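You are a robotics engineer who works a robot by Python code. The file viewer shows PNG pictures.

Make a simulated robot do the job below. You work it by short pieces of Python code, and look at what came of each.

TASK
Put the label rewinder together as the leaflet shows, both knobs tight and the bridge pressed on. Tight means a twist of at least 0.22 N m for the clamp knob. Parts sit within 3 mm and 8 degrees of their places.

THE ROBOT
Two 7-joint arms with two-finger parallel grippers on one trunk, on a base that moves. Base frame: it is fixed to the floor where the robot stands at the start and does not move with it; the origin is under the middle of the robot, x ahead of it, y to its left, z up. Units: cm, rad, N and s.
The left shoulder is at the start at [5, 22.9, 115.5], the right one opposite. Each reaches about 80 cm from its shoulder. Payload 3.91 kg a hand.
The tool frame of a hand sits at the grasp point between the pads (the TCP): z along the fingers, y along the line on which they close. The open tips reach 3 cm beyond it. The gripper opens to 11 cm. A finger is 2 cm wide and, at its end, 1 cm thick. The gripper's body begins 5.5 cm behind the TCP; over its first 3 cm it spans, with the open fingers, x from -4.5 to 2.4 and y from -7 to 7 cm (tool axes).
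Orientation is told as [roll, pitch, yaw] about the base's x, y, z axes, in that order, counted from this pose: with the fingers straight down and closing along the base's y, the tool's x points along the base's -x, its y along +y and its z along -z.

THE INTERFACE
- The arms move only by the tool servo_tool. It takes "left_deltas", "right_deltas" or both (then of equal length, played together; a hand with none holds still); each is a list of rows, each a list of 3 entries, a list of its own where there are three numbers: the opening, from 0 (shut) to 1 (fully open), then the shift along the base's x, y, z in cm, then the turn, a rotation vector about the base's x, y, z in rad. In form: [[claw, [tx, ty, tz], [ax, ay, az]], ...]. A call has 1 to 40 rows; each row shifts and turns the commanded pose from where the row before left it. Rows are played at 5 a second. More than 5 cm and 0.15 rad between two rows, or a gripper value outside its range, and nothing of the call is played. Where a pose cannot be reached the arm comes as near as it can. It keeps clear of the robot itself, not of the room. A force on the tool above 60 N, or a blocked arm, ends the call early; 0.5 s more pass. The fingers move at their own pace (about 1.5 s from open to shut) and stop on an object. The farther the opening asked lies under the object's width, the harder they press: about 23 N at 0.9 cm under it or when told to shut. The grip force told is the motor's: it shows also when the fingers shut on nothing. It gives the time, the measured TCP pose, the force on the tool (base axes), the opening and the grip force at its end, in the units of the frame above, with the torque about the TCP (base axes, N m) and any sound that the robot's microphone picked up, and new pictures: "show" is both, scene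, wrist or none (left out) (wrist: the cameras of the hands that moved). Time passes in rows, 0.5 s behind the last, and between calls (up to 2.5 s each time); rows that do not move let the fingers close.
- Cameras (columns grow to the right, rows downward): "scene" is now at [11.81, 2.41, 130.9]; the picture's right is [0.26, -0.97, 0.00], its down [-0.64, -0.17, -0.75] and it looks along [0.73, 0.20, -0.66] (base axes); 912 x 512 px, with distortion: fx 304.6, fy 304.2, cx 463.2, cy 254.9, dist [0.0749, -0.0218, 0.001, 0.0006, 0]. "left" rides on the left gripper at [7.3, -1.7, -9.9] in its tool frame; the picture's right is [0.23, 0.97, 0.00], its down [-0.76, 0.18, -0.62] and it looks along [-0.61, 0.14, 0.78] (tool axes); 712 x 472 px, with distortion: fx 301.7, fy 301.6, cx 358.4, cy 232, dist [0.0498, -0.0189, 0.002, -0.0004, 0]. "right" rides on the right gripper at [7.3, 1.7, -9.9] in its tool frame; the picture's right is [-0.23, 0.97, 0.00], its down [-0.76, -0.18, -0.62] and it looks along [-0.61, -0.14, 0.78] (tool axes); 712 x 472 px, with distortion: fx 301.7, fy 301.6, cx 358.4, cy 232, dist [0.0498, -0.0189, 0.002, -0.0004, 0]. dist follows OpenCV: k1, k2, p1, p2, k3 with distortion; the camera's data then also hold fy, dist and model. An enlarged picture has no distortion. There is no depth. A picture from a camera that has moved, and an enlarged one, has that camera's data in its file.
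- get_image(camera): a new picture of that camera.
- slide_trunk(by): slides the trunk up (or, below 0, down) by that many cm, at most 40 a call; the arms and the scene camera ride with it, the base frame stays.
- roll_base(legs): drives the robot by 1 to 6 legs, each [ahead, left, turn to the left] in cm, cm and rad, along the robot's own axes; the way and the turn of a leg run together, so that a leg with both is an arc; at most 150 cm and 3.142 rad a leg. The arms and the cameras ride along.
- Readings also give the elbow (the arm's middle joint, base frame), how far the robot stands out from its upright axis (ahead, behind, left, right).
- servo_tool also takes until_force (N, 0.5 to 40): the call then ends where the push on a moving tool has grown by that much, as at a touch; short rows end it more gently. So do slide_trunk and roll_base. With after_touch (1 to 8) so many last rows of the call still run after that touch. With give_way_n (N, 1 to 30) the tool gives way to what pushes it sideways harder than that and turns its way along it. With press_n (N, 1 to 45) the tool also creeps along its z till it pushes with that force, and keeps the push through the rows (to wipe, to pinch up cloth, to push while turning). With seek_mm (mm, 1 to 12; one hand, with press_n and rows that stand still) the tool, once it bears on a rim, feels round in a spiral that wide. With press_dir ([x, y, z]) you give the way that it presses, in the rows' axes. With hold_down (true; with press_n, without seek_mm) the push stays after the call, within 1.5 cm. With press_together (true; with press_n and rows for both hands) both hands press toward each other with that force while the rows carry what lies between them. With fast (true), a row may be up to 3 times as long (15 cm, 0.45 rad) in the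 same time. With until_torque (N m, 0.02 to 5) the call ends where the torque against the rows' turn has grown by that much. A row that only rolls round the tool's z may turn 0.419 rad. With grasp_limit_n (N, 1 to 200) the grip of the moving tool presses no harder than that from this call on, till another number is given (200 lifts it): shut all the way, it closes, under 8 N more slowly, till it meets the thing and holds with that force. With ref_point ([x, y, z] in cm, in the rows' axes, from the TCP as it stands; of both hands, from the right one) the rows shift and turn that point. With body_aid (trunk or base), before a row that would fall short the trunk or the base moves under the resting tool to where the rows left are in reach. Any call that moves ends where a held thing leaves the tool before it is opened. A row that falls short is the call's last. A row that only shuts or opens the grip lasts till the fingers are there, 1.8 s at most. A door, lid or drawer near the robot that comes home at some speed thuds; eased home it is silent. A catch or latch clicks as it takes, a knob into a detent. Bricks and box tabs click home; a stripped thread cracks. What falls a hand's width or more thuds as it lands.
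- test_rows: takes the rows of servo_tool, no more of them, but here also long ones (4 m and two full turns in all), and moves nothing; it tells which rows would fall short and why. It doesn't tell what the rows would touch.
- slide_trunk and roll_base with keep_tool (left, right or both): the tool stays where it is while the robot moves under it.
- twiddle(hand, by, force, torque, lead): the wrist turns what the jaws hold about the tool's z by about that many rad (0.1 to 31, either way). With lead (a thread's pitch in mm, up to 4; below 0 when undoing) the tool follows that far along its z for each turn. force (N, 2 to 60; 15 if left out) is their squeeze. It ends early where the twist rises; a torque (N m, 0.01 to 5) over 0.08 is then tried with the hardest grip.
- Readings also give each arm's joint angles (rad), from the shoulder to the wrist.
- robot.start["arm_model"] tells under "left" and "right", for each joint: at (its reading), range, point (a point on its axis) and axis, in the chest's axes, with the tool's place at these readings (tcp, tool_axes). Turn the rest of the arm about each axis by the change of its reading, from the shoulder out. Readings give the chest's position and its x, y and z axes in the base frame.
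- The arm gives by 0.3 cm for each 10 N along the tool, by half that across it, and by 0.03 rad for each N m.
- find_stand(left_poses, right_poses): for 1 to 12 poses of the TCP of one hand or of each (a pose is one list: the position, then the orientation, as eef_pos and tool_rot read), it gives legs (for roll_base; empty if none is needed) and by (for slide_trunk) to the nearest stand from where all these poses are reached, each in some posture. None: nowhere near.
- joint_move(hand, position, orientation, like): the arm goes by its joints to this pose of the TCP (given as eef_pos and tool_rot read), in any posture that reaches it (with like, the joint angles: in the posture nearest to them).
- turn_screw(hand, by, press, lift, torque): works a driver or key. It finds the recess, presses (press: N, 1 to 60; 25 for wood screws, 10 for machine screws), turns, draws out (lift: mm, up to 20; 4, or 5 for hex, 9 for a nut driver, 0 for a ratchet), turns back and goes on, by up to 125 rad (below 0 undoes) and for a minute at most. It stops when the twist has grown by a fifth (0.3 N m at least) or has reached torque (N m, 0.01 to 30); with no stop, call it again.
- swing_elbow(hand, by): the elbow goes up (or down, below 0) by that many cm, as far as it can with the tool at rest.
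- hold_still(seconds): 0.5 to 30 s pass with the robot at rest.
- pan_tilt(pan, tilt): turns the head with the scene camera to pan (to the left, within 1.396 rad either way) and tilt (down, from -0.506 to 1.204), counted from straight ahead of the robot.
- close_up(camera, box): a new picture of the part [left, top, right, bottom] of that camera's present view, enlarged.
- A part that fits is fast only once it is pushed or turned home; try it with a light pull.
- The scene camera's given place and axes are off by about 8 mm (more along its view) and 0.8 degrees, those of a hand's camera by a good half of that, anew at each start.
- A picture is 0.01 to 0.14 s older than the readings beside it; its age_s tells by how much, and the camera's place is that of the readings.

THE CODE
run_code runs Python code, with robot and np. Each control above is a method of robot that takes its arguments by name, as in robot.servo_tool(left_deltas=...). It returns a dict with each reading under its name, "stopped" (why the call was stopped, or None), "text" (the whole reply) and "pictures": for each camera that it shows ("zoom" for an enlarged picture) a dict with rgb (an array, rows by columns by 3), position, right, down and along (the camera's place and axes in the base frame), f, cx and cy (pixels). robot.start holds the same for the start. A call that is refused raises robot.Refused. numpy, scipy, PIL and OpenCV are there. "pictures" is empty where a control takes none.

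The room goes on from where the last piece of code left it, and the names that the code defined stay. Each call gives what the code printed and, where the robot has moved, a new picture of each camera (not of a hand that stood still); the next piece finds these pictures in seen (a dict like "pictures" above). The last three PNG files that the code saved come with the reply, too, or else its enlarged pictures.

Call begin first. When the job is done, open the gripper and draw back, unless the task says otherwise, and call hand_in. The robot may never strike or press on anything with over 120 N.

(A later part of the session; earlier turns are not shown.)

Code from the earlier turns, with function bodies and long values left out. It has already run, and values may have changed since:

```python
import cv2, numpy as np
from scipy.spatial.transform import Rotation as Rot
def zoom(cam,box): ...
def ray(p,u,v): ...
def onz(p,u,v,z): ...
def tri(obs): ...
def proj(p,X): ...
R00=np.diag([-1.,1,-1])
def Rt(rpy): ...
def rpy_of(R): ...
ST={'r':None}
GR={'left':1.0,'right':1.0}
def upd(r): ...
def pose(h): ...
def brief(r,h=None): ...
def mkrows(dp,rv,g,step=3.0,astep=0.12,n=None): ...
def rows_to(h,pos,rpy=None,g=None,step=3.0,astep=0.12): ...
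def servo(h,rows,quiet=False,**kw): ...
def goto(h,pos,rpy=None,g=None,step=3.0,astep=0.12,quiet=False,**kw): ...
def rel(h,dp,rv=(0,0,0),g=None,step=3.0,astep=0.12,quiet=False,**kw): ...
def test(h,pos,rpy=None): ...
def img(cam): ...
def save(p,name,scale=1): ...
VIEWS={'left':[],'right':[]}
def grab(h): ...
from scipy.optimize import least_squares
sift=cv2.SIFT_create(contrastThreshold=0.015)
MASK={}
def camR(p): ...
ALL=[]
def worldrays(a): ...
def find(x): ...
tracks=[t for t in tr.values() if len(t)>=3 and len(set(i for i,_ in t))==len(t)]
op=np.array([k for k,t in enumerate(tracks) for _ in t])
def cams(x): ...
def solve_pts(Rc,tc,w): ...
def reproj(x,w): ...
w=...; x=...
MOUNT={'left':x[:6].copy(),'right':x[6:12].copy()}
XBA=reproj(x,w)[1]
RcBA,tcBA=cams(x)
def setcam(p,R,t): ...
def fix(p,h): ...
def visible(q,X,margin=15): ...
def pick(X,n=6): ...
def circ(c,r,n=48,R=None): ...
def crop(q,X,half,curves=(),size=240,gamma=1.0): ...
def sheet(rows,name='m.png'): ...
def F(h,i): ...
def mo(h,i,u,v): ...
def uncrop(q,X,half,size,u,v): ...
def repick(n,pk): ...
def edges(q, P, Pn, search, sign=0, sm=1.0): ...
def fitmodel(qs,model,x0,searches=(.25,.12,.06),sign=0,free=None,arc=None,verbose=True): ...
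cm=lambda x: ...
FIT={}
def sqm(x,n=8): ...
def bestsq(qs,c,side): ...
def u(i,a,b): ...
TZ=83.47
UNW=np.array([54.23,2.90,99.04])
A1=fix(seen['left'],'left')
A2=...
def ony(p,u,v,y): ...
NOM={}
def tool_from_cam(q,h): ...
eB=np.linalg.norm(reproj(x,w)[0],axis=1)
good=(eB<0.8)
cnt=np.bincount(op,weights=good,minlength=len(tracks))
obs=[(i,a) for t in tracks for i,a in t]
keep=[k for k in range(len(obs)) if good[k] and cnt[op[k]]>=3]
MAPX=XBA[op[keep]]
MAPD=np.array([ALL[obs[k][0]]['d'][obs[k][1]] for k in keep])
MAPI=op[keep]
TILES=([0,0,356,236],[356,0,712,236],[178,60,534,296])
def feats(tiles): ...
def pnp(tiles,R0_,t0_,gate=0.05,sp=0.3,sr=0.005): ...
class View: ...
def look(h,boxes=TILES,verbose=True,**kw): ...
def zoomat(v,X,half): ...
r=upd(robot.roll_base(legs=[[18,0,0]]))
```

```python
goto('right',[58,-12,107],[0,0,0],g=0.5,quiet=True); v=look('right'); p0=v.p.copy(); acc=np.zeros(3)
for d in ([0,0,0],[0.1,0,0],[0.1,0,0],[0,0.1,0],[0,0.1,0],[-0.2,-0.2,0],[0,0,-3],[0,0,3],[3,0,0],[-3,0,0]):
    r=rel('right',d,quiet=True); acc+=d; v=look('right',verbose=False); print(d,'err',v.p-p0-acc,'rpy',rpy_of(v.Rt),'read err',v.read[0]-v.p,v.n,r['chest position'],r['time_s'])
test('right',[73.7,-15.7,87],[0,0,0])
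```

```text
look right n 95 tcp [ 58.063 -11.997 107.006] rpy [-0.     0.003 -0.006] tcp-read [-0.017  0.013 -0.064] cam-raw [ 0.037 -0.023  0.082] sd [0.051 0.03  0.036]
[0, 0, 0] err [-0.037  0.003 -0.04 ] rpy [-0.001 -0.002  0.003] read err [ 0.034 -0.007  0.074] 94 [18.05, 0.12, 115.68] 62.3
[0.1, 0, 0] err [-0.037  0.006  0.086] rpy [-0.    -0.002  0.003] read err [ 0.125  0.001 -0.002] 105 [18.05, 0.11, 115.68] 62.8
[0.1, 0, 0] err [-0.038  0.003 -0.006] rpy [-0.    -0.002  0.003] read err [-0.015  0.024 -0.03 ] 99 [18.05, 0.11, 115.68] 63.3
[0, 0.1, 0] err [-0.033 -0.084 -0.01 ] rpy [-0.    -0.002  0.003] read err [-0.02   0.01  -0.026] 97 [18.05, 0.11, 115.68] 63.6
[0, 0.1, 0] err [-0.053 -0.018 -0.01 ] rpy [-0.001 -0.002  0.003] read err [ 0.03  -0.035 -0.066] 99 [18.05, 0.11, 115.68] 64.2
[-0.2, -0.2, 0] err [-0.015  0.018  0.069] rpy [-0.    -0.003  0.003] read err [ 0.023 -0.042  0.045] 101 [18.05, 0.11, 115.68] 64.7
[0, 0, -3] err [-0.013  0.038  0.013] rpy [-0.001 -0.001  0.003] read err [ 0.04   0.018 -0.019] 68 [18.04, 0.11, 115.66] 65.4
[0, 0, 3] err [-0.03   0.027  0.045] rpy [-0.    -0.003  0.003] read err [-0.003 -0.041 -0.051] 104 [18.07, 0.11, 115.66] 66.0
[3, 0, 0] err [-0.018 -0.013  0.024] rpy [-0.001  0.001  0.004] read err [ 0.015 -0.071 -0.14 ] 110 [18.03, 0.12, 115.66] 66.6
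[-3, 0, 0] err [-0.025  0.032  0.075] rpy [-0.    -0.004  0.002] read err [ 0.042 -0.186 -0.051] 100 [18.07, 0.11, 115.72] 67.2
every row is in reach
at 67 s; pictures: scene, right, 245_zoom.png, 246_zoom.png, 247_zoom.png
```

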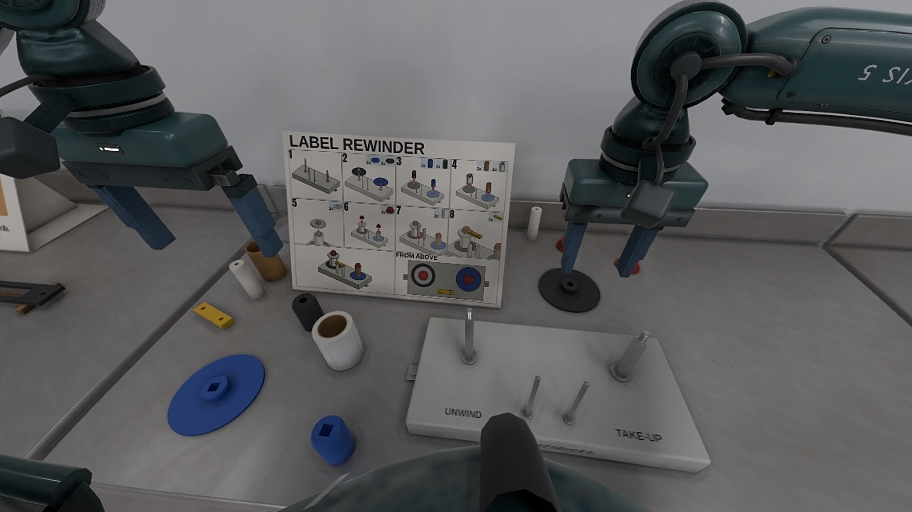

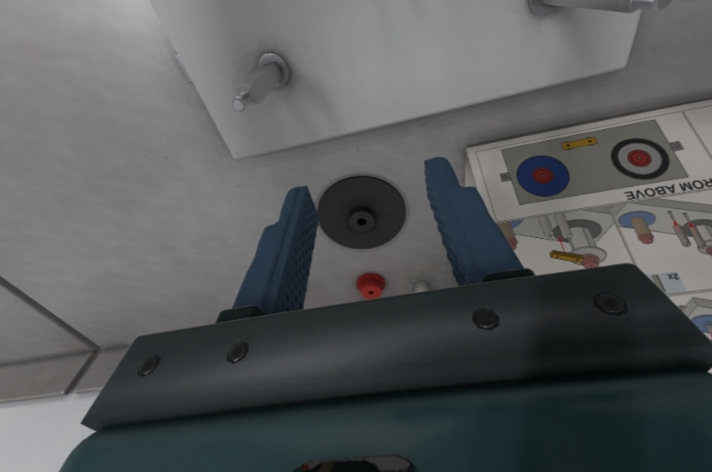

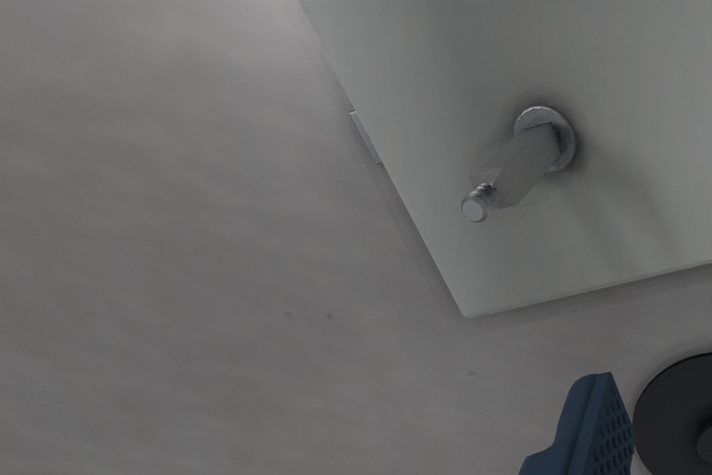

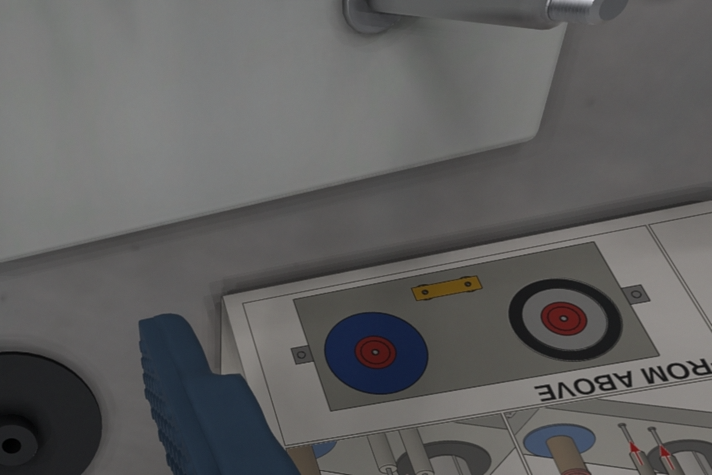

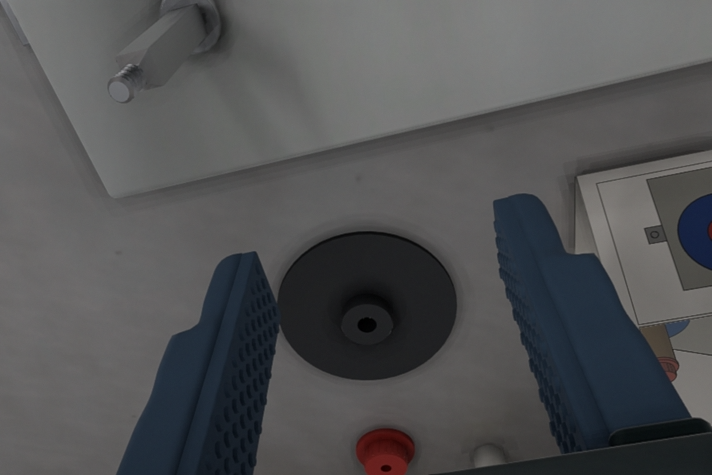

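```python
CMD={h:dict(p=pose(h)[0],R=pose(h)[1],n=1) for h in ('left','right')}
CMD['right']=dict(p=p0+acc+[-.02,0,.03],R=Rt([0,-.002,.003]),n=6)
def resync(h): CMD[h]=dict(p=pose(h)[0],R=pose(h)[1],n=1)
def blend(h,p,R,wt=1):
    c=CMD[h]
    if np.linalg.norm(p-c['p'])>0.45 or Rot.from_matrix(R@c['R'].T).magnitude()>0.03:
        print('  (cmd resync: off by',p-c['p'],Rot.from_matrix(R@c['R'].T).as_rotvec(),')'); CMD[h]=dict(p=p.copy(),R=R,n=wt); return
    a=wt/(c['n']+wt); c['p']=c['p']+a*(p-c['p']); c['R']=Rot.from_rotvec(a*Rot.from_matrix(R@c['R'].T).as_rotvec()).as_matrix()@c['R']; c['n']=min(c['n']+wt,8)
def play(h,rows,quiet=False,free=True,**kw):
    out=servo(h,rows,quiet=quiet,**kw)
    if out.get('stopped') or any(k in kw for k in ('press_n','give_way_n','ref_point')): resync(h)
    else:
        c=CMD[h]
        for g,d,a in rows: c['p']=c['p']+d; c['R']=Rot.from_rotvec(a).as_matrix()@c['R']
        if free: blend(h,*pose(h))
    return out
def mv(h,pos=None,rpy=None,g=None,step=3.0,astep=0.12,settle=1,R=None,**kw):
    c=CMD[h]; g=GR[h] if g is None else g
    if rpy is not None: R=Rt(rpy)
    rv=np.zeros(3) if R is None else Rot.from_matrix(R@c['R'].T).as_rotvec()
    dp=np.zeros(3) if pos is None else np.array(pos,float)-c['p']
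    return play(h,mkrows(dp,rv,g,step,astep)+[[float(g),[0,0,0],[0,0,0]]]*settle,**kw)
def dmv(h,dp,rv=(0,0,0),g=None,step=3.0,astep=0.12,settle=1,**kw):
    g=GR[h] if g is None else g
    return play(h,mkrows(dp,rv,g,step,astep)+[[float(g),[0,0,0],[0,0,0]]]*settle,**kw)
def grip(h,g,n=1,**kw): return play(h,[[float(g),[0,0,0],[0,0,0]]]*n,free=False,**kw)
def blank(): 
    pass
def holefit(v,X,r,sign=1,half=None,searches=(.25,.12,.05),free=(0,1),q=None):
    q=zoomat(v,X,half or max(r*1.8,1.5)) if q is None else q
    x=fitmodel([q],cm,[*X[:3],r],searches=searches,sign=sign,free=list(free)); return x,q
h='right'
mv(h,[73.7,-15.7,104],[0,0,0],g=0.45,quiet=True); mv(h,[73.7,-15.7,91],[0,0,0])
v=look(h); xk,q=holefit(v,FIT['kdisc'][:3],0.58,free=(0,1,3))
sheet([[crop(q,xk[:3],2.5,[cm(xk),cm([*xk[:3],1.65])],size=500,gamma=.6)]])
```

```text
right pos [73.79, -15.77, 91.0] rot [0.0, 0.003, -0.007] F [0.5, 0.0, -0.4] T [0.04, -0.01, -0.03] open 5.0 grip 0.0
look right n 0 tcp [ 73.717 -15.696  90.974] rpy [-0.     0.002 -0.006] tcp-read [-0.073  0.074 -0.026] cam-raw [0. 0. 0.] sd None
   fit [ 73.727 -15.511  85.137   0.68 ] mad 0.017 n 41
at 70 s; pictures: scene, right, m.png
```

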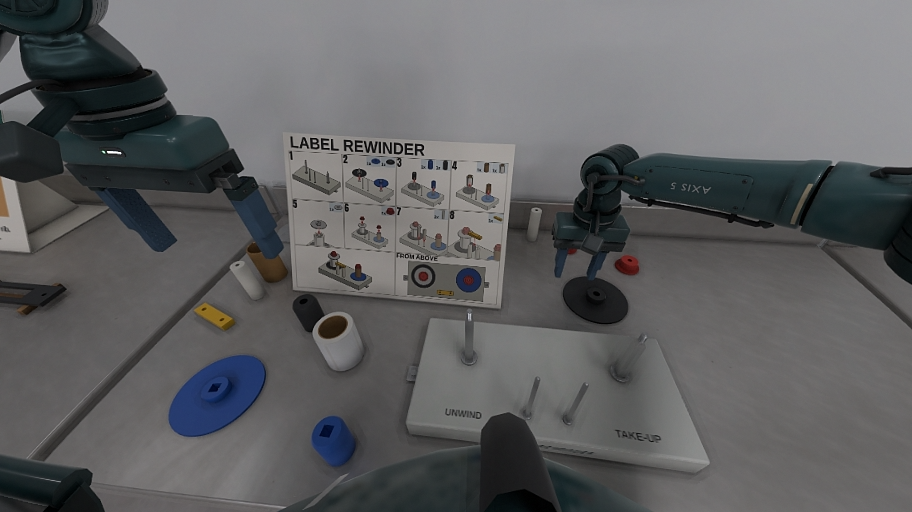

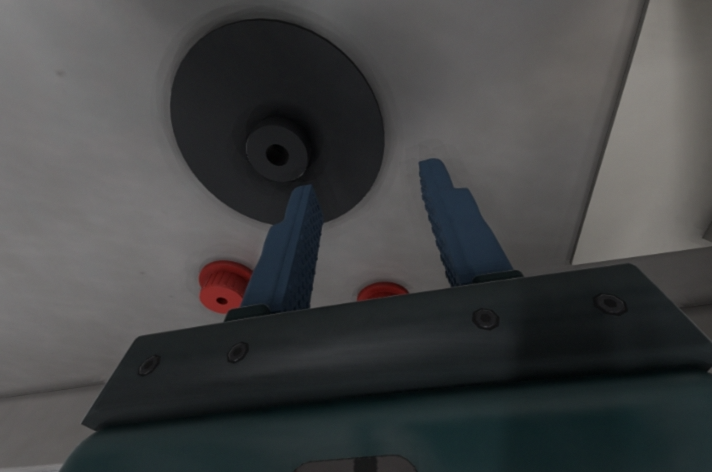

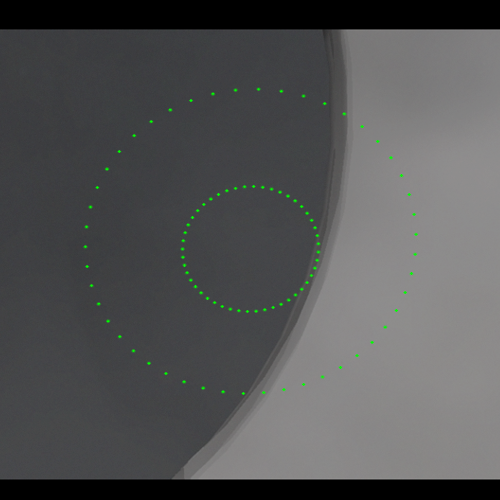

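```python
print(ST['r']['text'])
X=onz(v.full,277,154.5,85.12); print(X)
v=look(h); xk,q=holefit(v,X,0.58,free=(0,1,3))
sc=img('scene')
sheet([[crop(q,xk[:3],2.5,[cm(xk),cm([*xk[:3],1.65])],size=500,gamma=.6)]])
print('knob2',onz(v.full,221,300,85.68))
```

```text
time_s: 70.5
left_eef_pos: [52.33, 29.78, 111.88]
left_tool_rot: [-0.002, -0.001, -0.002]
left_wrist_force: [0.5, -1.1, 0.0]
left_ft_torque: [-0.01, 0.01, 0.02]
left_opening: 11.0
left_grip_force: 0.0
left_joint angles: [2.012, 1.244, -1.536, 2.115, 1.939, -1.873, 0.93]
left_elbow: [33.65, 51.6, 120.9]
right_eef_pos: [73.79, -15.77, 91.0]
right_tool_rot: [0.0, 0.003, -0.007]
right_wrist_force: [0.5, 0.0, -0.4]
right_ft_torque: [0.04, -0.01, -0.03]
right_opening: 5.0
right_grip_force: 0.0
right_joint angles: [1.602, 0.464, -1.829, 1.267, -1.466, 1.347, -2.349]
right_elbow: [51.56, -35.07, 116.36]
right joints allow a turn about the tool's z of: [5.411, -0.524]
trunk travel left (down, up): [-37.7, 12.6]
robot x, y, heading: [18.2, 0.15, -0.0]
stands out: [60.5, 29.5, 57.9, 42.1]
chest position: [18.15, 0.02, 115.9]
chest axes: [[1.0, -0.0015, 0.0001], [0.0015, 1.0, 0.0], [-0.0001, 0.0, 1.0]]
head pan, tilt: [0.098, 0.719]
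[ 71.92  -20.299  85.12 ]
look right n 0 tcp [ 73.717 -15.696  90.974] rpy [-0.     0.002 -0.006] tcp-read [-0.073  0.074 -0.026] cam-raw [0. 0. 0.] sd None
   fit [ 71.964 -20.299  85.12    0.63 ] mad 0.002 n 48
knob2 [ 81.828 -28.991  85.68 ]
at 70 s; pictures: m.png
```

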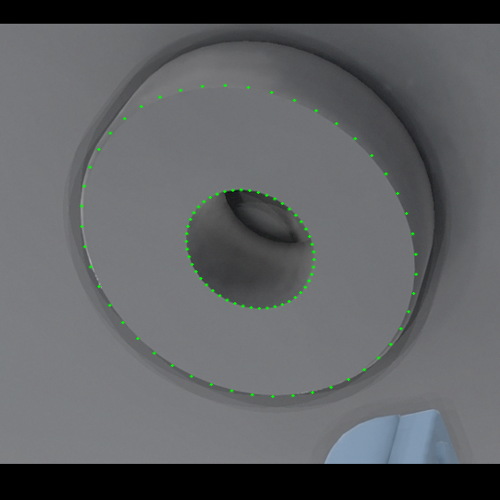

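```python
mv(h,[xk[0],xk[1],89.3],[0,0,0])
v=look(h); xk,q=holefit(v,xk,0.63,free=(0,1,3)); print('hole - tcp',xk[:3]-v.p, 'cmd',CMD[h]['p'])
sheet([[crop(q,xk[:3],2.5,[cm(xk),cm([*xk[:3],1.65])],size=400,gamma=.6)]])
```

```text
right pos [71.95, -20.14, 89.23] rot [0.002, 0.003, -0.007] F [-0.4, 0.2, 0.0] T [0.0, 0.02, -0.02] open 5.0 grip 0.0
look right n 0 tcp [ 71.986 -20.35   89.209] rpy [ 0.     0.001 -0.005] tcp-read [ 0.036 -0.21  -0.021] cam-raw [0. 0. 0.] sd None
Traceback (most recent call last):
  File "code25", line 3, in <module>
    v=look(h); xk,q=holefit(v,xk,0.63,free=(0,1,3)); print('hole - tcp',xk[:3]-v.p, 'cmd',CMD[h]['p'])
                    ~~~~~~~^^^^^^^^^^^^^^^^^^^^^^^^
  File "code23", line 31, in holefit
    q=zoomat(v,X,half or max(r*1.8,1.5)) if q is None else q
      ~~~~~~^^^^^^^^^^^^^^^^^^^^^^^^^^^^
  File "code21", line 37, in zoomat
    uv=proj(v.full,X)[0]; dep=(np.array(X)-v.t)@v.R[:,2]; hp=max(half*v.full['f']/dep,40)
       ~~~~^^^^^^^^^^
  File "code4", line 23, in proj
    X=np.atleast_2d(np.array(X,float))-np.array(p['position'])
      ~~~~~~~~~~~~~~~~~~~~~~~~~~~~~~~~^~~~~~~~~~~~~~~~~~~~~~~~
ValueError: operands could not be broadcast together with shapes (1,4) (3,)
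at 71 s; pictures: scene, right, 266_zoom.png, 267_zoom.png, 268_zoom.png
```

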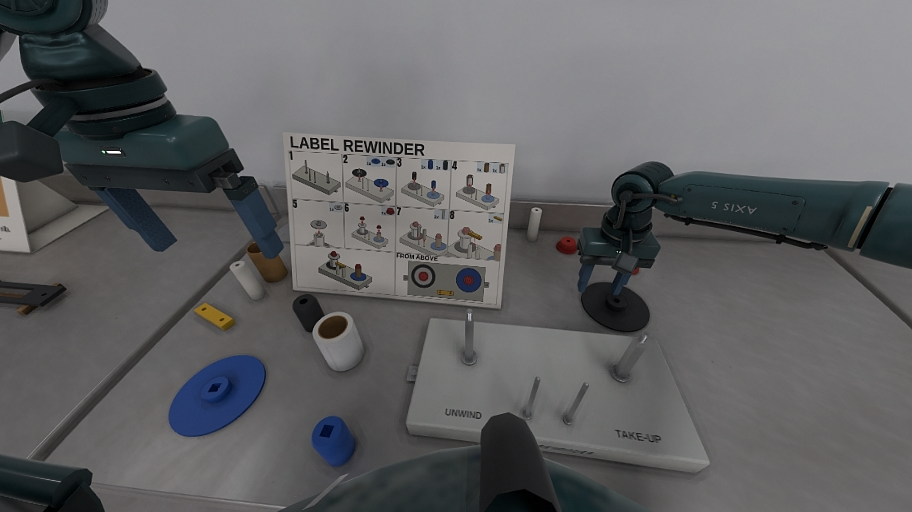

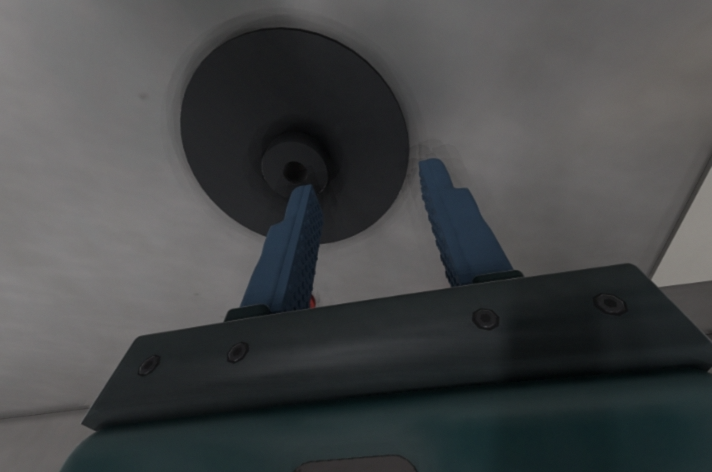

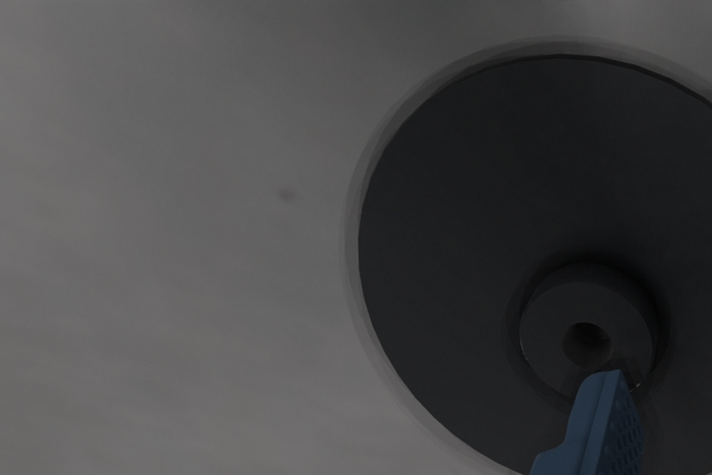

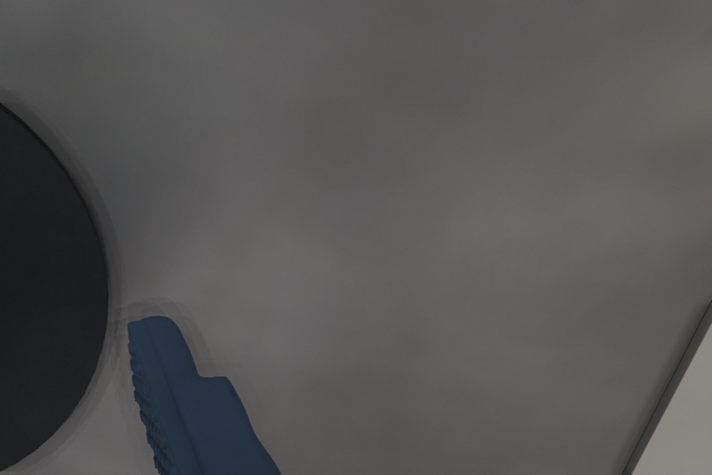

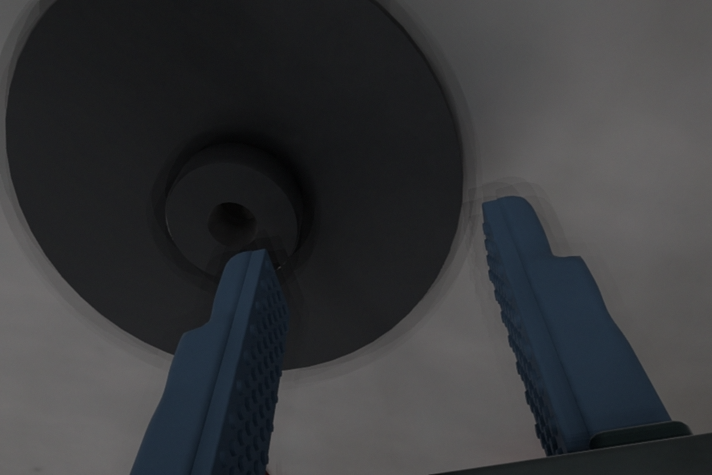

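```python
print(onz(v.full,295,171,85.12))
dmv(h,[0,0,5],quiet=True)
for i in range(4):
    r=upd(robot.hold_still(seconds=1.0)); f=fix(img(h),h)
    g=cv2.GaussianBlur(cv2.cvtColor(f['rgb'],cv2.COLOR_RGB2GRAY),(0,0),1)
    m=((g<50)&(MASK[h]>0)).astype(np.uint8); n,lab,st,ce=cv2.connectedComponentsWithStats(m); k=1+st[1:,4].argmax()
    print(r['time_s'],ce[k],st[k,4],onz(f,*ce[k],84)); brief(r,h)
```

```text
[ 70.569 -23.745  85.12 ]
73.2 [306.327 133.19 ] 31460 [ 70.782 -24.077  84.   ]
right pos [72.01, -20.39, 94.26] rot [0.0, 0.001, -0.005] F [-0.1, 0.7, 0.0] T [0.01, -0.03, -0.01] open 5.0 grip 0.1
74.2 [306.321 133.277] 31634 [ 70.801 -24.08   84.   ]
right pos [72.01, -20.39, 94.27] rot [0.0, 0.001, -0.005] F [-1.4, 0.5, -0.2] T [0.02, -0.02, 0.02] open 5.0 grip 0.1
75.2 [306.392 132.93 ] 31307 [ 70.779 -24.068  84.   ]
right pos [72.01, -20.39, 94.27] rot [0.0, 0.002, -0.007] F [0.5, 0.6, 1.4] T [-0.01, -0.02, 0.01] open 5.0 grip 0.1
76.2 [306.358 133.21 ] 31540 [ 70.797 -24.076  84.   ]
right pos [72.01, -20.39, 94.27] rot [-0.002, 0.002, -0.006] F [-1.1, -0.1, 1.3] T [0.03, -0.03, 0.04] open 5.0 grip 0.1
at 76 s; pictures: scene, right
```

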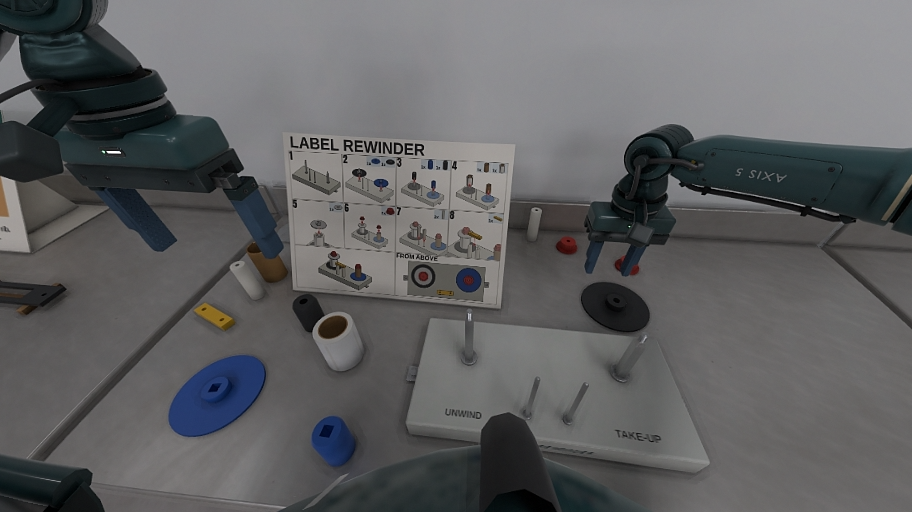

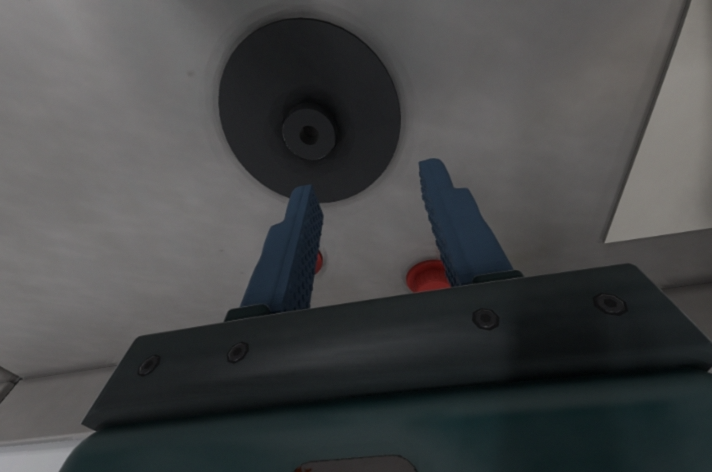

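```python
_zoomat=zoomat
def zoomat(v,X,half): return _zoomat(v,np.array(X,float)[:3],half)
def quick(h):
    v=View(); v.h=h; f=fix(img(h),h); v.R,v.t,v.n=camR(f),np.array(f['position']),0; v.full=f; v.raw=f; v.p,v.Rt=tool_from_cam(f,h); v.read=pose(h); return v
mv(h,[70.58,-23.78,89.5],[0,0,0])
v=quick(h); xk,q=holefit(v,[70.58,-23.78,85.12],0.63,free=(0,1,3)); print('hole - tcp',xk[:3]-v.p, 'cmd',CMD[h]['p'])
sheet([[crop(q,xk[:3],2.5,[cm(xk),cm([*xk[:3],1.65])],size=400,gamma=.6)]])
```

```text
right pos [70.41, -23.75, 89.44] rot [0.001, 0.003, 0.002] F [0.1, 0.4, -0.1] T [-0.01, 0.0, -0.01] open 5.0 grip 0.0
   fit [ 70.597 -23.663  85.12    0.623] mad 0.003 n 48
hole - tcp [ 0.049  0.046 -4.233] cmd [ 70.561 -23.777  89.493]
at 77 s; pictures: scene, right, m.png
```

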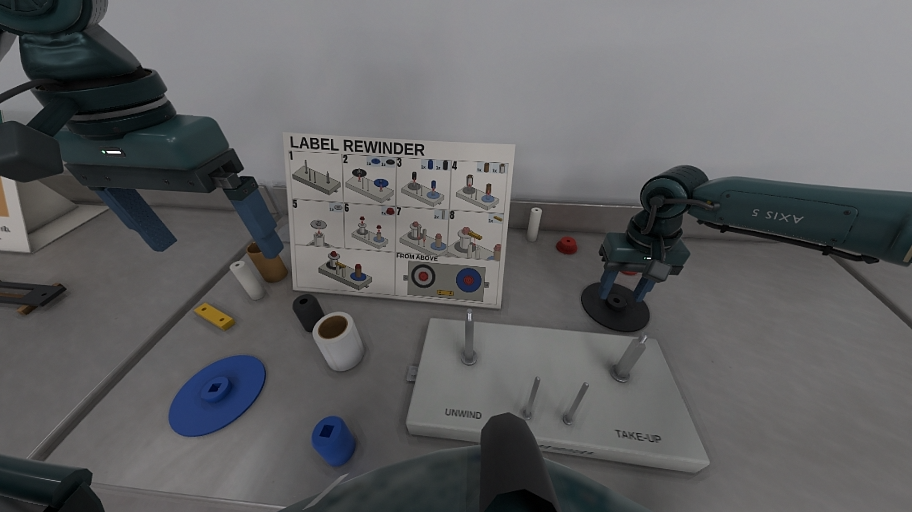

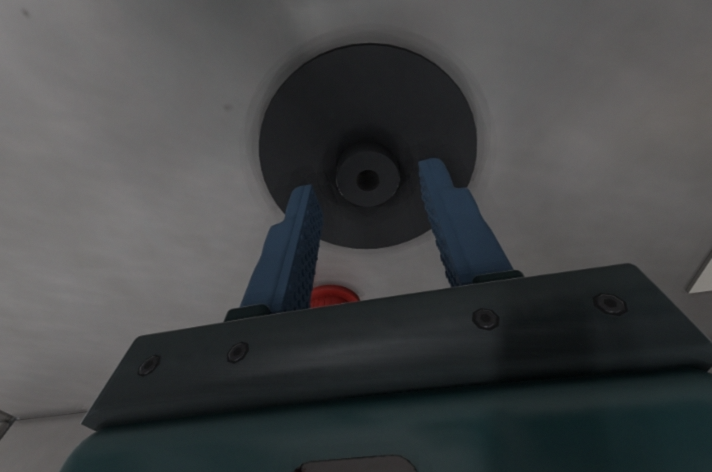

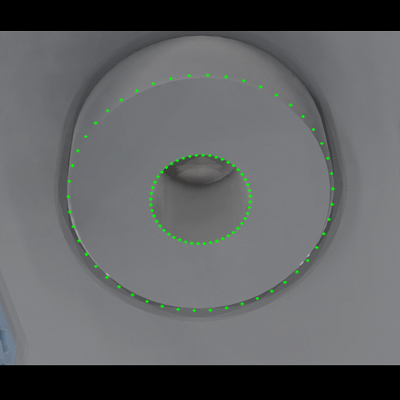

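```python
mv(h,[70.57,-23.75,87.6],quiet=True)
r=dmv(h,[0,0,-1.0],step=0.1,until_force=2.5,settle=0)
v=quick(h); print(v.p)
```

```text
right pos [70.57, -23.83, 86.85] rot [-0.001, 0.003, 0.002] F [0.5, 0.6, 0.5] T [-0.02, 0.0, 0.0] open 5.0 grip 0.1
  >> stopped in row 10 (right hand): the force on the tool changed by as much as was asked; the commanded pose now lies on the row's line, as far along as the tool got
[ 70.631 -23.789  86.925]
at 81 s; pictures: scene, right
```

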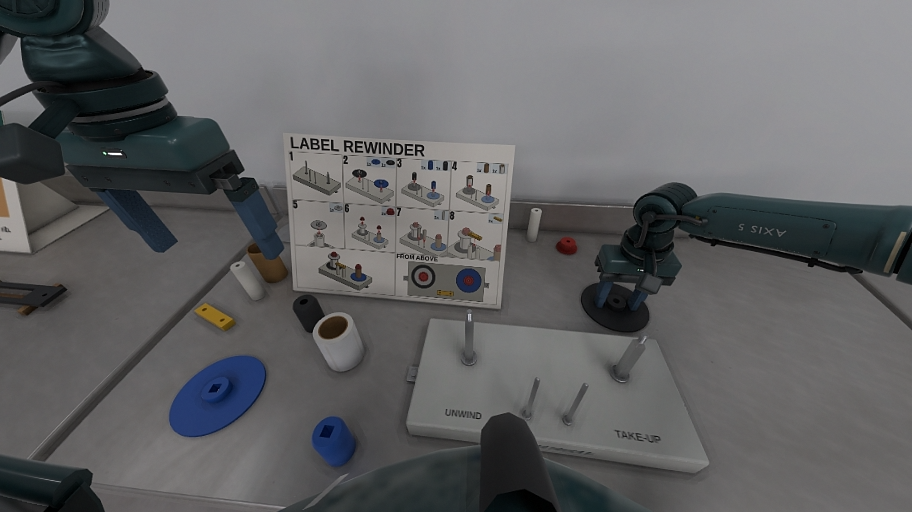

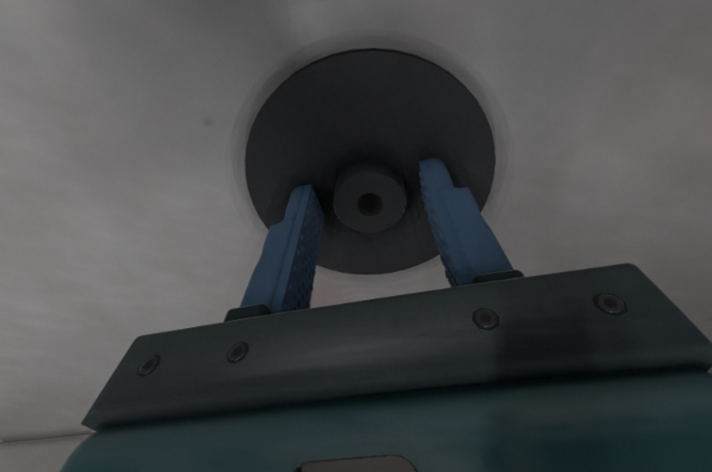

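```python
CMD[h]=dict(p=np.array([70.59,-23.79,86.88]),R=Rt([0,.001,.001]),n=5)
dmv(h,[0,0,0.15],quiet=True)
grip(h,0.0,n=2)
def toolcam(q,h):
    Rn_,tn_=NOM[h]; m=MOUNT[h]; Rtc=Rn_@Rot.from_rotvec(m[:3]).as_matrix(); ttc=tn_+Rn_@m[3:]
    return setcam(q,R00@Rtc,R00@ttc)   # camera in the upright hand frame (origin TCP, axes = base axes at zero rotation)
def handview(h):
    v=View(); v.h=h; v.full=toolcam(img(h),h); v.R=camR(v.full); v.t=v.full['position']; return v
hv=handview(h); x1,q=holefit(hv,[0,0,85.12-87.03],0.625,free=(0,1))
dmv(h,[0,0,4],step=1.0)
hv=handview(h); x2,q=holefit(hv,x1,0.625,free=(0,1)); 
q2=zoomat(hv,x2,7); x3=fitmodel([q2],cm,[x2[0],x2[1],x2[2]-1.22,6.0],free=[0,1,3],arc=lambda q,P,x:P[:,0]<1)
sheet([[crop(q,x2[:3],2.5,[cm(x2),cm([*x2[:3],1.65])],size=400,gamma=.6),crop(q2,x3[:3],7,[cm(x3)],size=400,gamma=.6)]])
```

```text
right pos [70.53, -23.86, 87.11] rot [-0.001, 0.003, 0.002] F [-0.6, 0.2, 0.8] T [-0.04, 0.03, 0.0] open 3.31 grip 22.9
   fit [ 0.051  0.062 -1.91   0.625] mad 0.004 n 48
right pos [70.62, -23.89, 90.95] rot [0.001, 0.003, 0.002] F [-0.2, 0.7, -1.0] T [0.0, 0.01, -0.02] open 3.31 grip 22.8
   fit [ 0.051  0.062 -1.91   0.625] mad 0.002 n 36
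   fit [-0.024  0.071 -3.13   5.853] mad 0.007 n 24
at 83 s; pictures: scene, right, m.png
```

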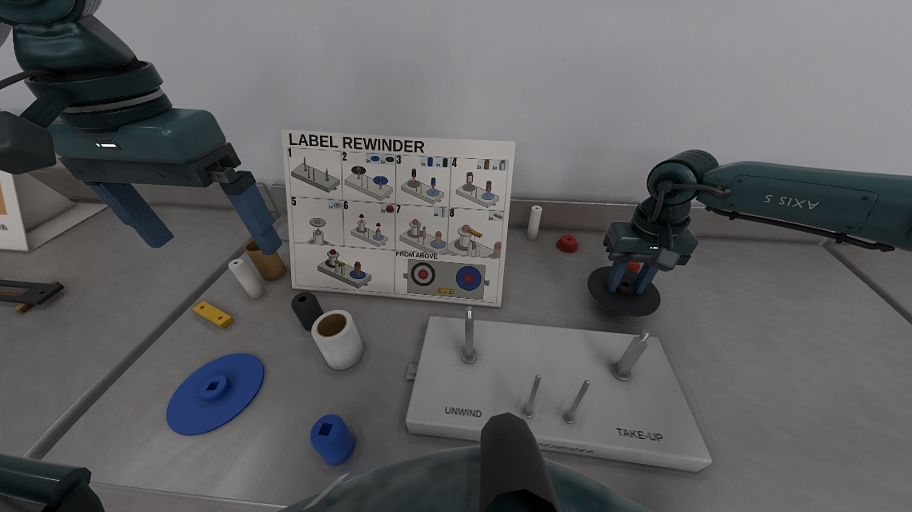

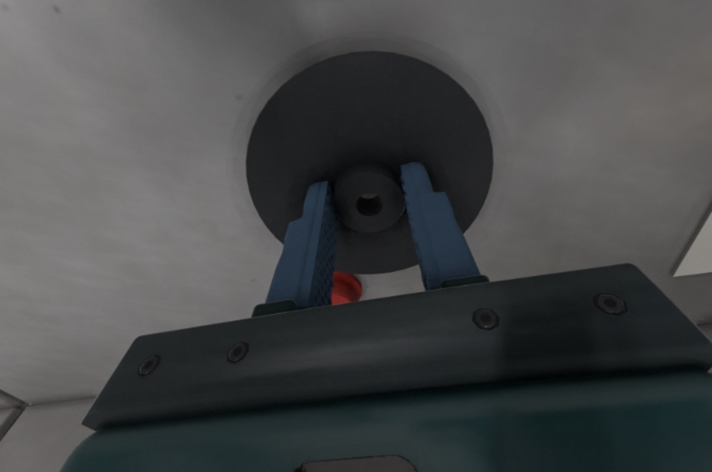

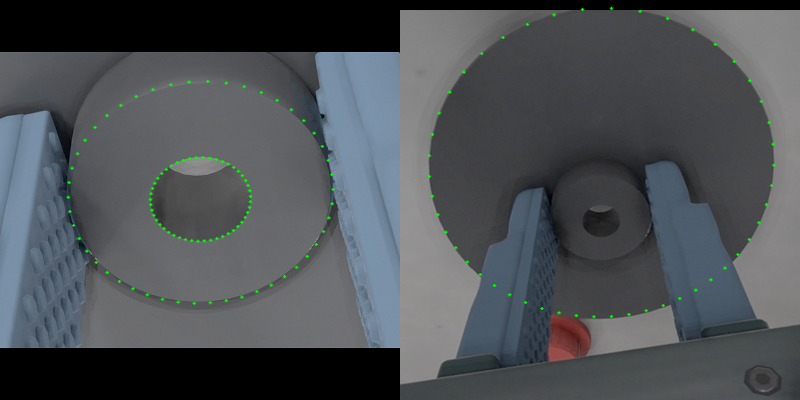

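```python
OFF=np.array([0.05,0.06,-1.91])
mv(h,[68,-22,106],[0,0,0],quiet=True); mv(h,[UNW[0]-.05,UNW[1]-.06,106],quiet=True); mv(h,[UNW[0]-.05,UNW[1]-.06,103.3])
WIDE=([0,0,356,236],[356,0,712,236],[0,140,300,340],[412,100,712,300])
v=look(h,WIDE); print('hole',v.p+v.Rt@R00@OFF,'target',UNW,'cmd',CMD[h]['p'])
save(zoom('scene',[420,215,560,345]),'m.png')
```

```text
right pos [54.31, 2.76, 103.2] rot [-0.001, 0.003, 0.002] F [-0.4, -1.2, -0.7] T [0.01, -0.01, -0.01] open 3.31 grip 23.0
look right n 139 tcp [ 54.211   2.781 103.284] rpy [-0.     0.002  0.002] tcp-read [-0.099  0.021  0.084] cam-raw [ 0.007 -0.051  0.095] sd [0.034 0.018 0.017]
hole [ 54.257   2.841 101.374] target [54.23  2.9  99.04] cmd [ 54.194   2.831 103.289]
at 88 s; pictures: scene, right, m.png
```

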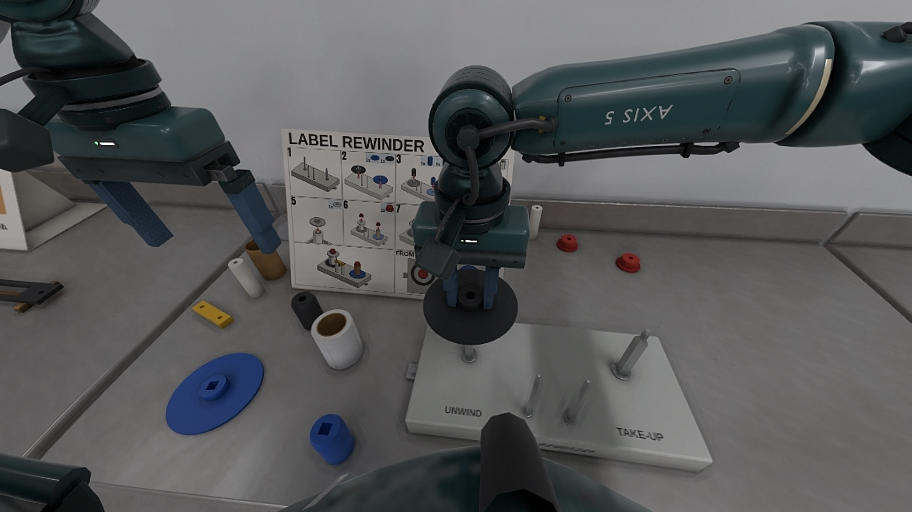

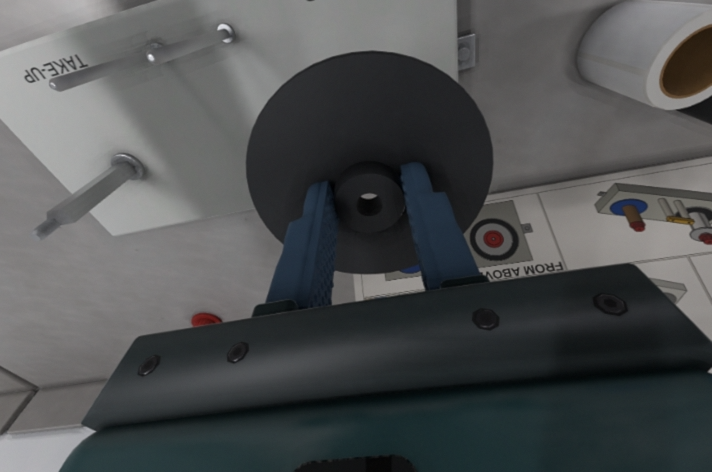

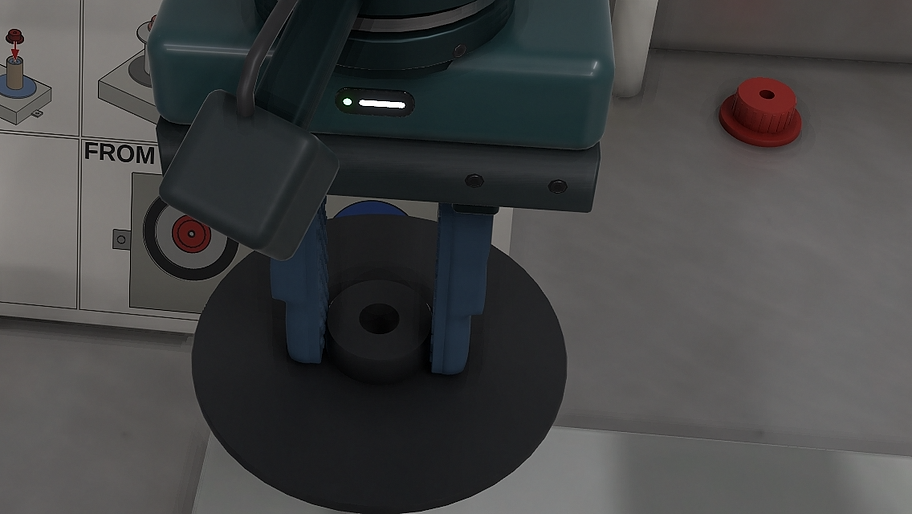

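```python
def lower(h,z,f=4,step=0.4,dxy=(0,0),quiet=False,**kw):
    c={k:np.copy(a) for k,a in CMD[h].items()}
    dz=z-c['p'][2]; rows=mkrows([dxy[0],dxy[1],dz],[0,0,0],GR[h],step)
    out=servo(h,rows,quiet=quiet,until_force=f,**kw)
    if out.get('stopped'):
        zz=out[h+'_eef_pos'][2]; fr=np.clip((zz-c['p'][2])/dz,0,1)
        CMD[h]['p']=np.array([c['p'][0]+fr*dxy[0],c['p'][1]+fr*dxy[1],zz])
    else: CMD[h]['p']=c['p']+[dxy[0],dxy[1],dz]
    return out
r=lower(h,102.9,dxy=(-.03,.05),quiet=True)
r=lower(h,99.0,step=.3)
if not r['stopped']: r=lower(h,94.2,step=.5)
```

```text
right pos [54.19, 2.91, 98.97] rot [-0.001, 0.003, 0.002] F [-0.3, 0.2, -0.9] T [0.01, 0.0, 0.0] open 3.31 grip 22.9
right pos [54.15, 2.91, 94.09] rot [-0.001, 0.004, 0.002] F [0.2, -0.4, -0.6] T [0.01, -0.02, 0.0] open 3.31 grip 22.9
at 94 s; pictures: scene, right
```

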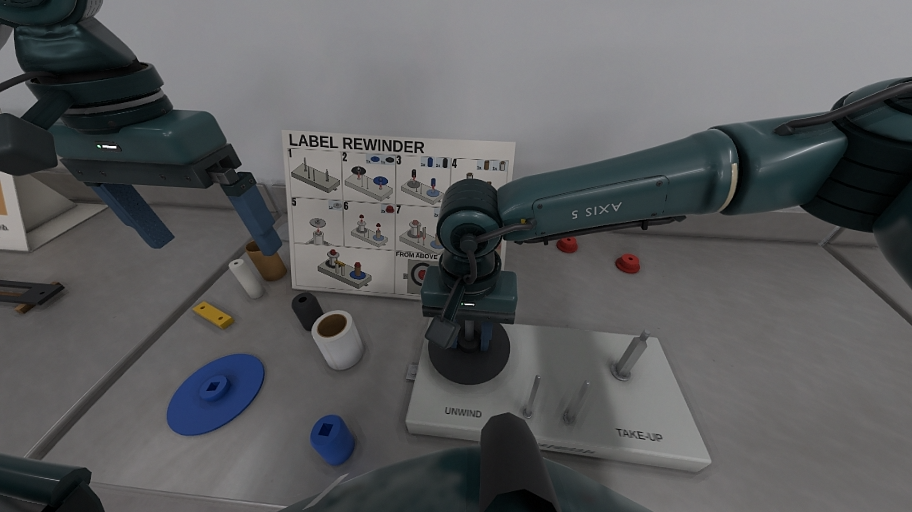

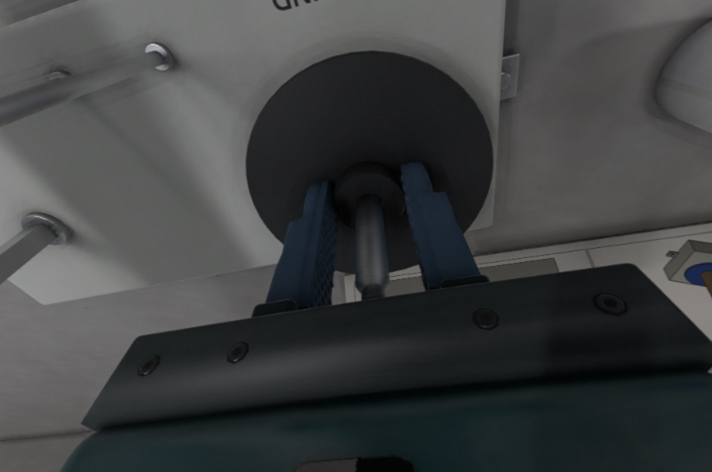

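```python
grip(h,0.40,n=3)
mv(h,[UNW[0],UNW[1],106],quiet=True)
mv(h,[50,-3,107],g=0.9,quiet=True)
v=look(h)
q=zoomat(v,[*UNW[:2],88.4],7.5); xd=fitmodel([q],cm,[*UNW[:2],88.4,5.95],free=[2,3],searches=(.5,.2,.1),sign=1,arc=lambda q,P,x:P[:,1]<x[1]+2)
sheet([[crop(q,xd[:3],7.5,[cm(xd),cm([*xd[:2],xd[2]+1.22,1.65])],size=600,gamma=.7)]])
```

```text
right pos [54.13, 2.86, 94.08] rot [0.001, -0.007, 0.002] F [-0.4, -0.2, -0.6] T [0.02, -0.01, 0.01] open 4.42 grip 0.1
look right n 149 tcp [ 50.07   -3.107 107.016] rpy [0.003 0.    0.002] tcp-read [0.02  0.003 0.066] cam-raw [ 0.011 -0.053  0.045] sd [0.032 0.023 0.015]
   fit [54.23   2.9   88.13   5.993] mad 0.010 n 28
at 98 s; pictures: scene, right, m.png
```

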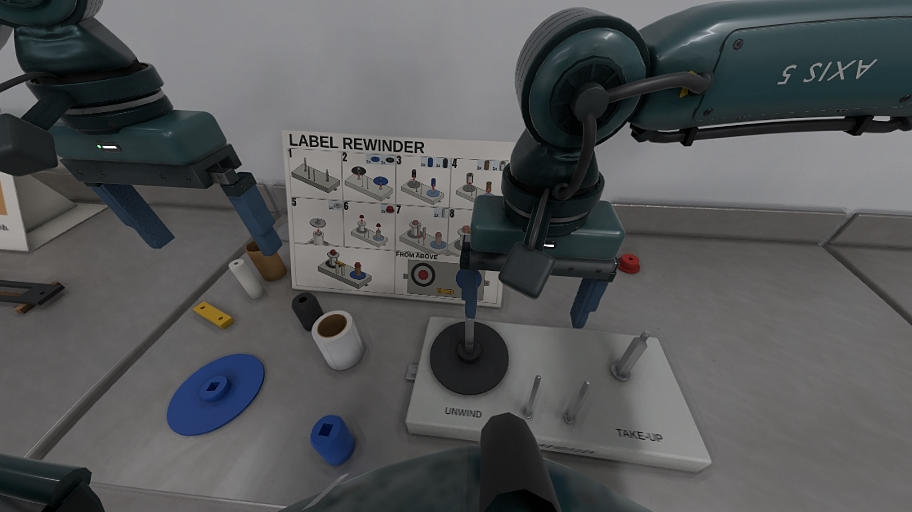

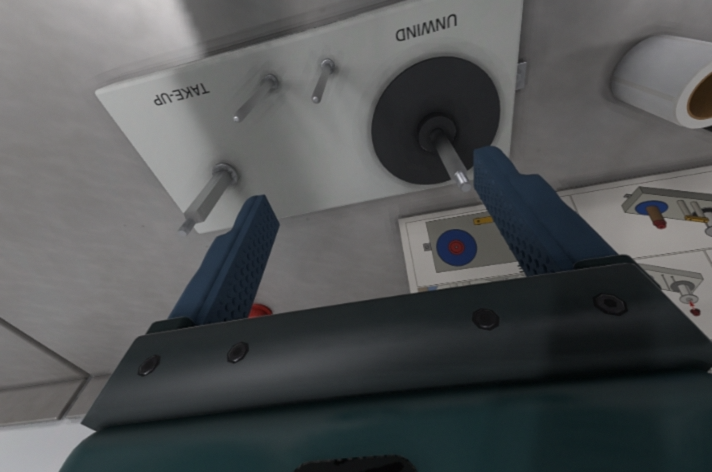

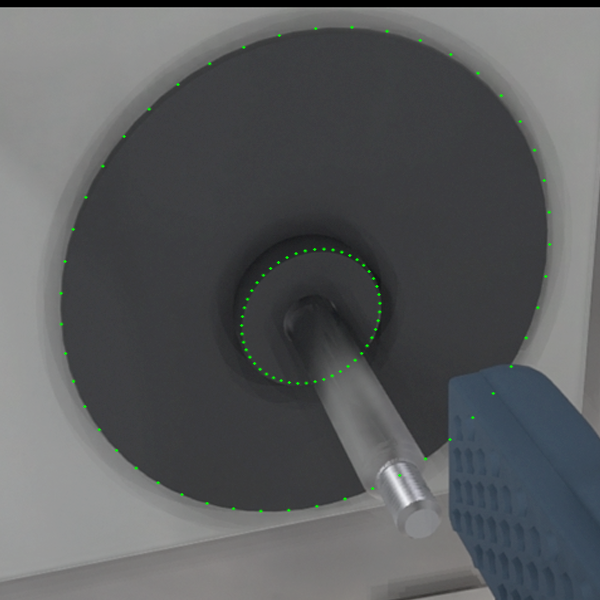

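```python
mv('right',[50,-42,110],[0,0,0],quiet=True)
h='left'; resync(h)
mv(h,[47.5,39.96,100],[0,0,0.15],g=0.45,quiet=True)
v=look(h)
q=zoomat(v,FIT['bdisc'],2.5); xb=fitmodel([q],sqm,FIT['bdisc'],free=[0,1,3,4],searches=(.25,.1,.05))
sheet([[crop(q,xb[:3],2.5,[sqm(xb)[0]],size=400)]])
def testpath(h,pts):
    p,R=CMD[h]['p'].copy(),CMD[h]['R'].copy(); rows=[]
    for pos,rpy in pts:
        rows+=mkrows(np.array(pos,float)-p,Rot.from_matrix(Rt(rpy)@R.T).as_rotvec(),GR[h],15,0.5); p=np.array(pos,float);R=Rt(rpy)
    t=robot.test_rows(**{h+'_deltas':rows})['text']; print(len(rows),'rows:',t); return 'every row' in t
testpath(h,[([47.5,39.96,87],[0,0,.15]),([47.5,39.96,106],[0,0,.15]),([54.2,-19,106],[0,0,0]),([54.2,-19,92.7],[0,0,0])])
```

```text
look left n 7 tcp [ 47.578  40.052 100.047] rpy [-0.003 -0.001  0.147] tcp-read [0.088 0.082 0.097] cam-raw [ 0.084 -0.004 -0.064] sd [0.084 0.103 0.117]
   fit [47.492 39.944 85.089  1.112  0.149] mad 0.006 n 30
8 rows: every row is in reach
at 103 s; pictures: scene, right, left, m.png
```

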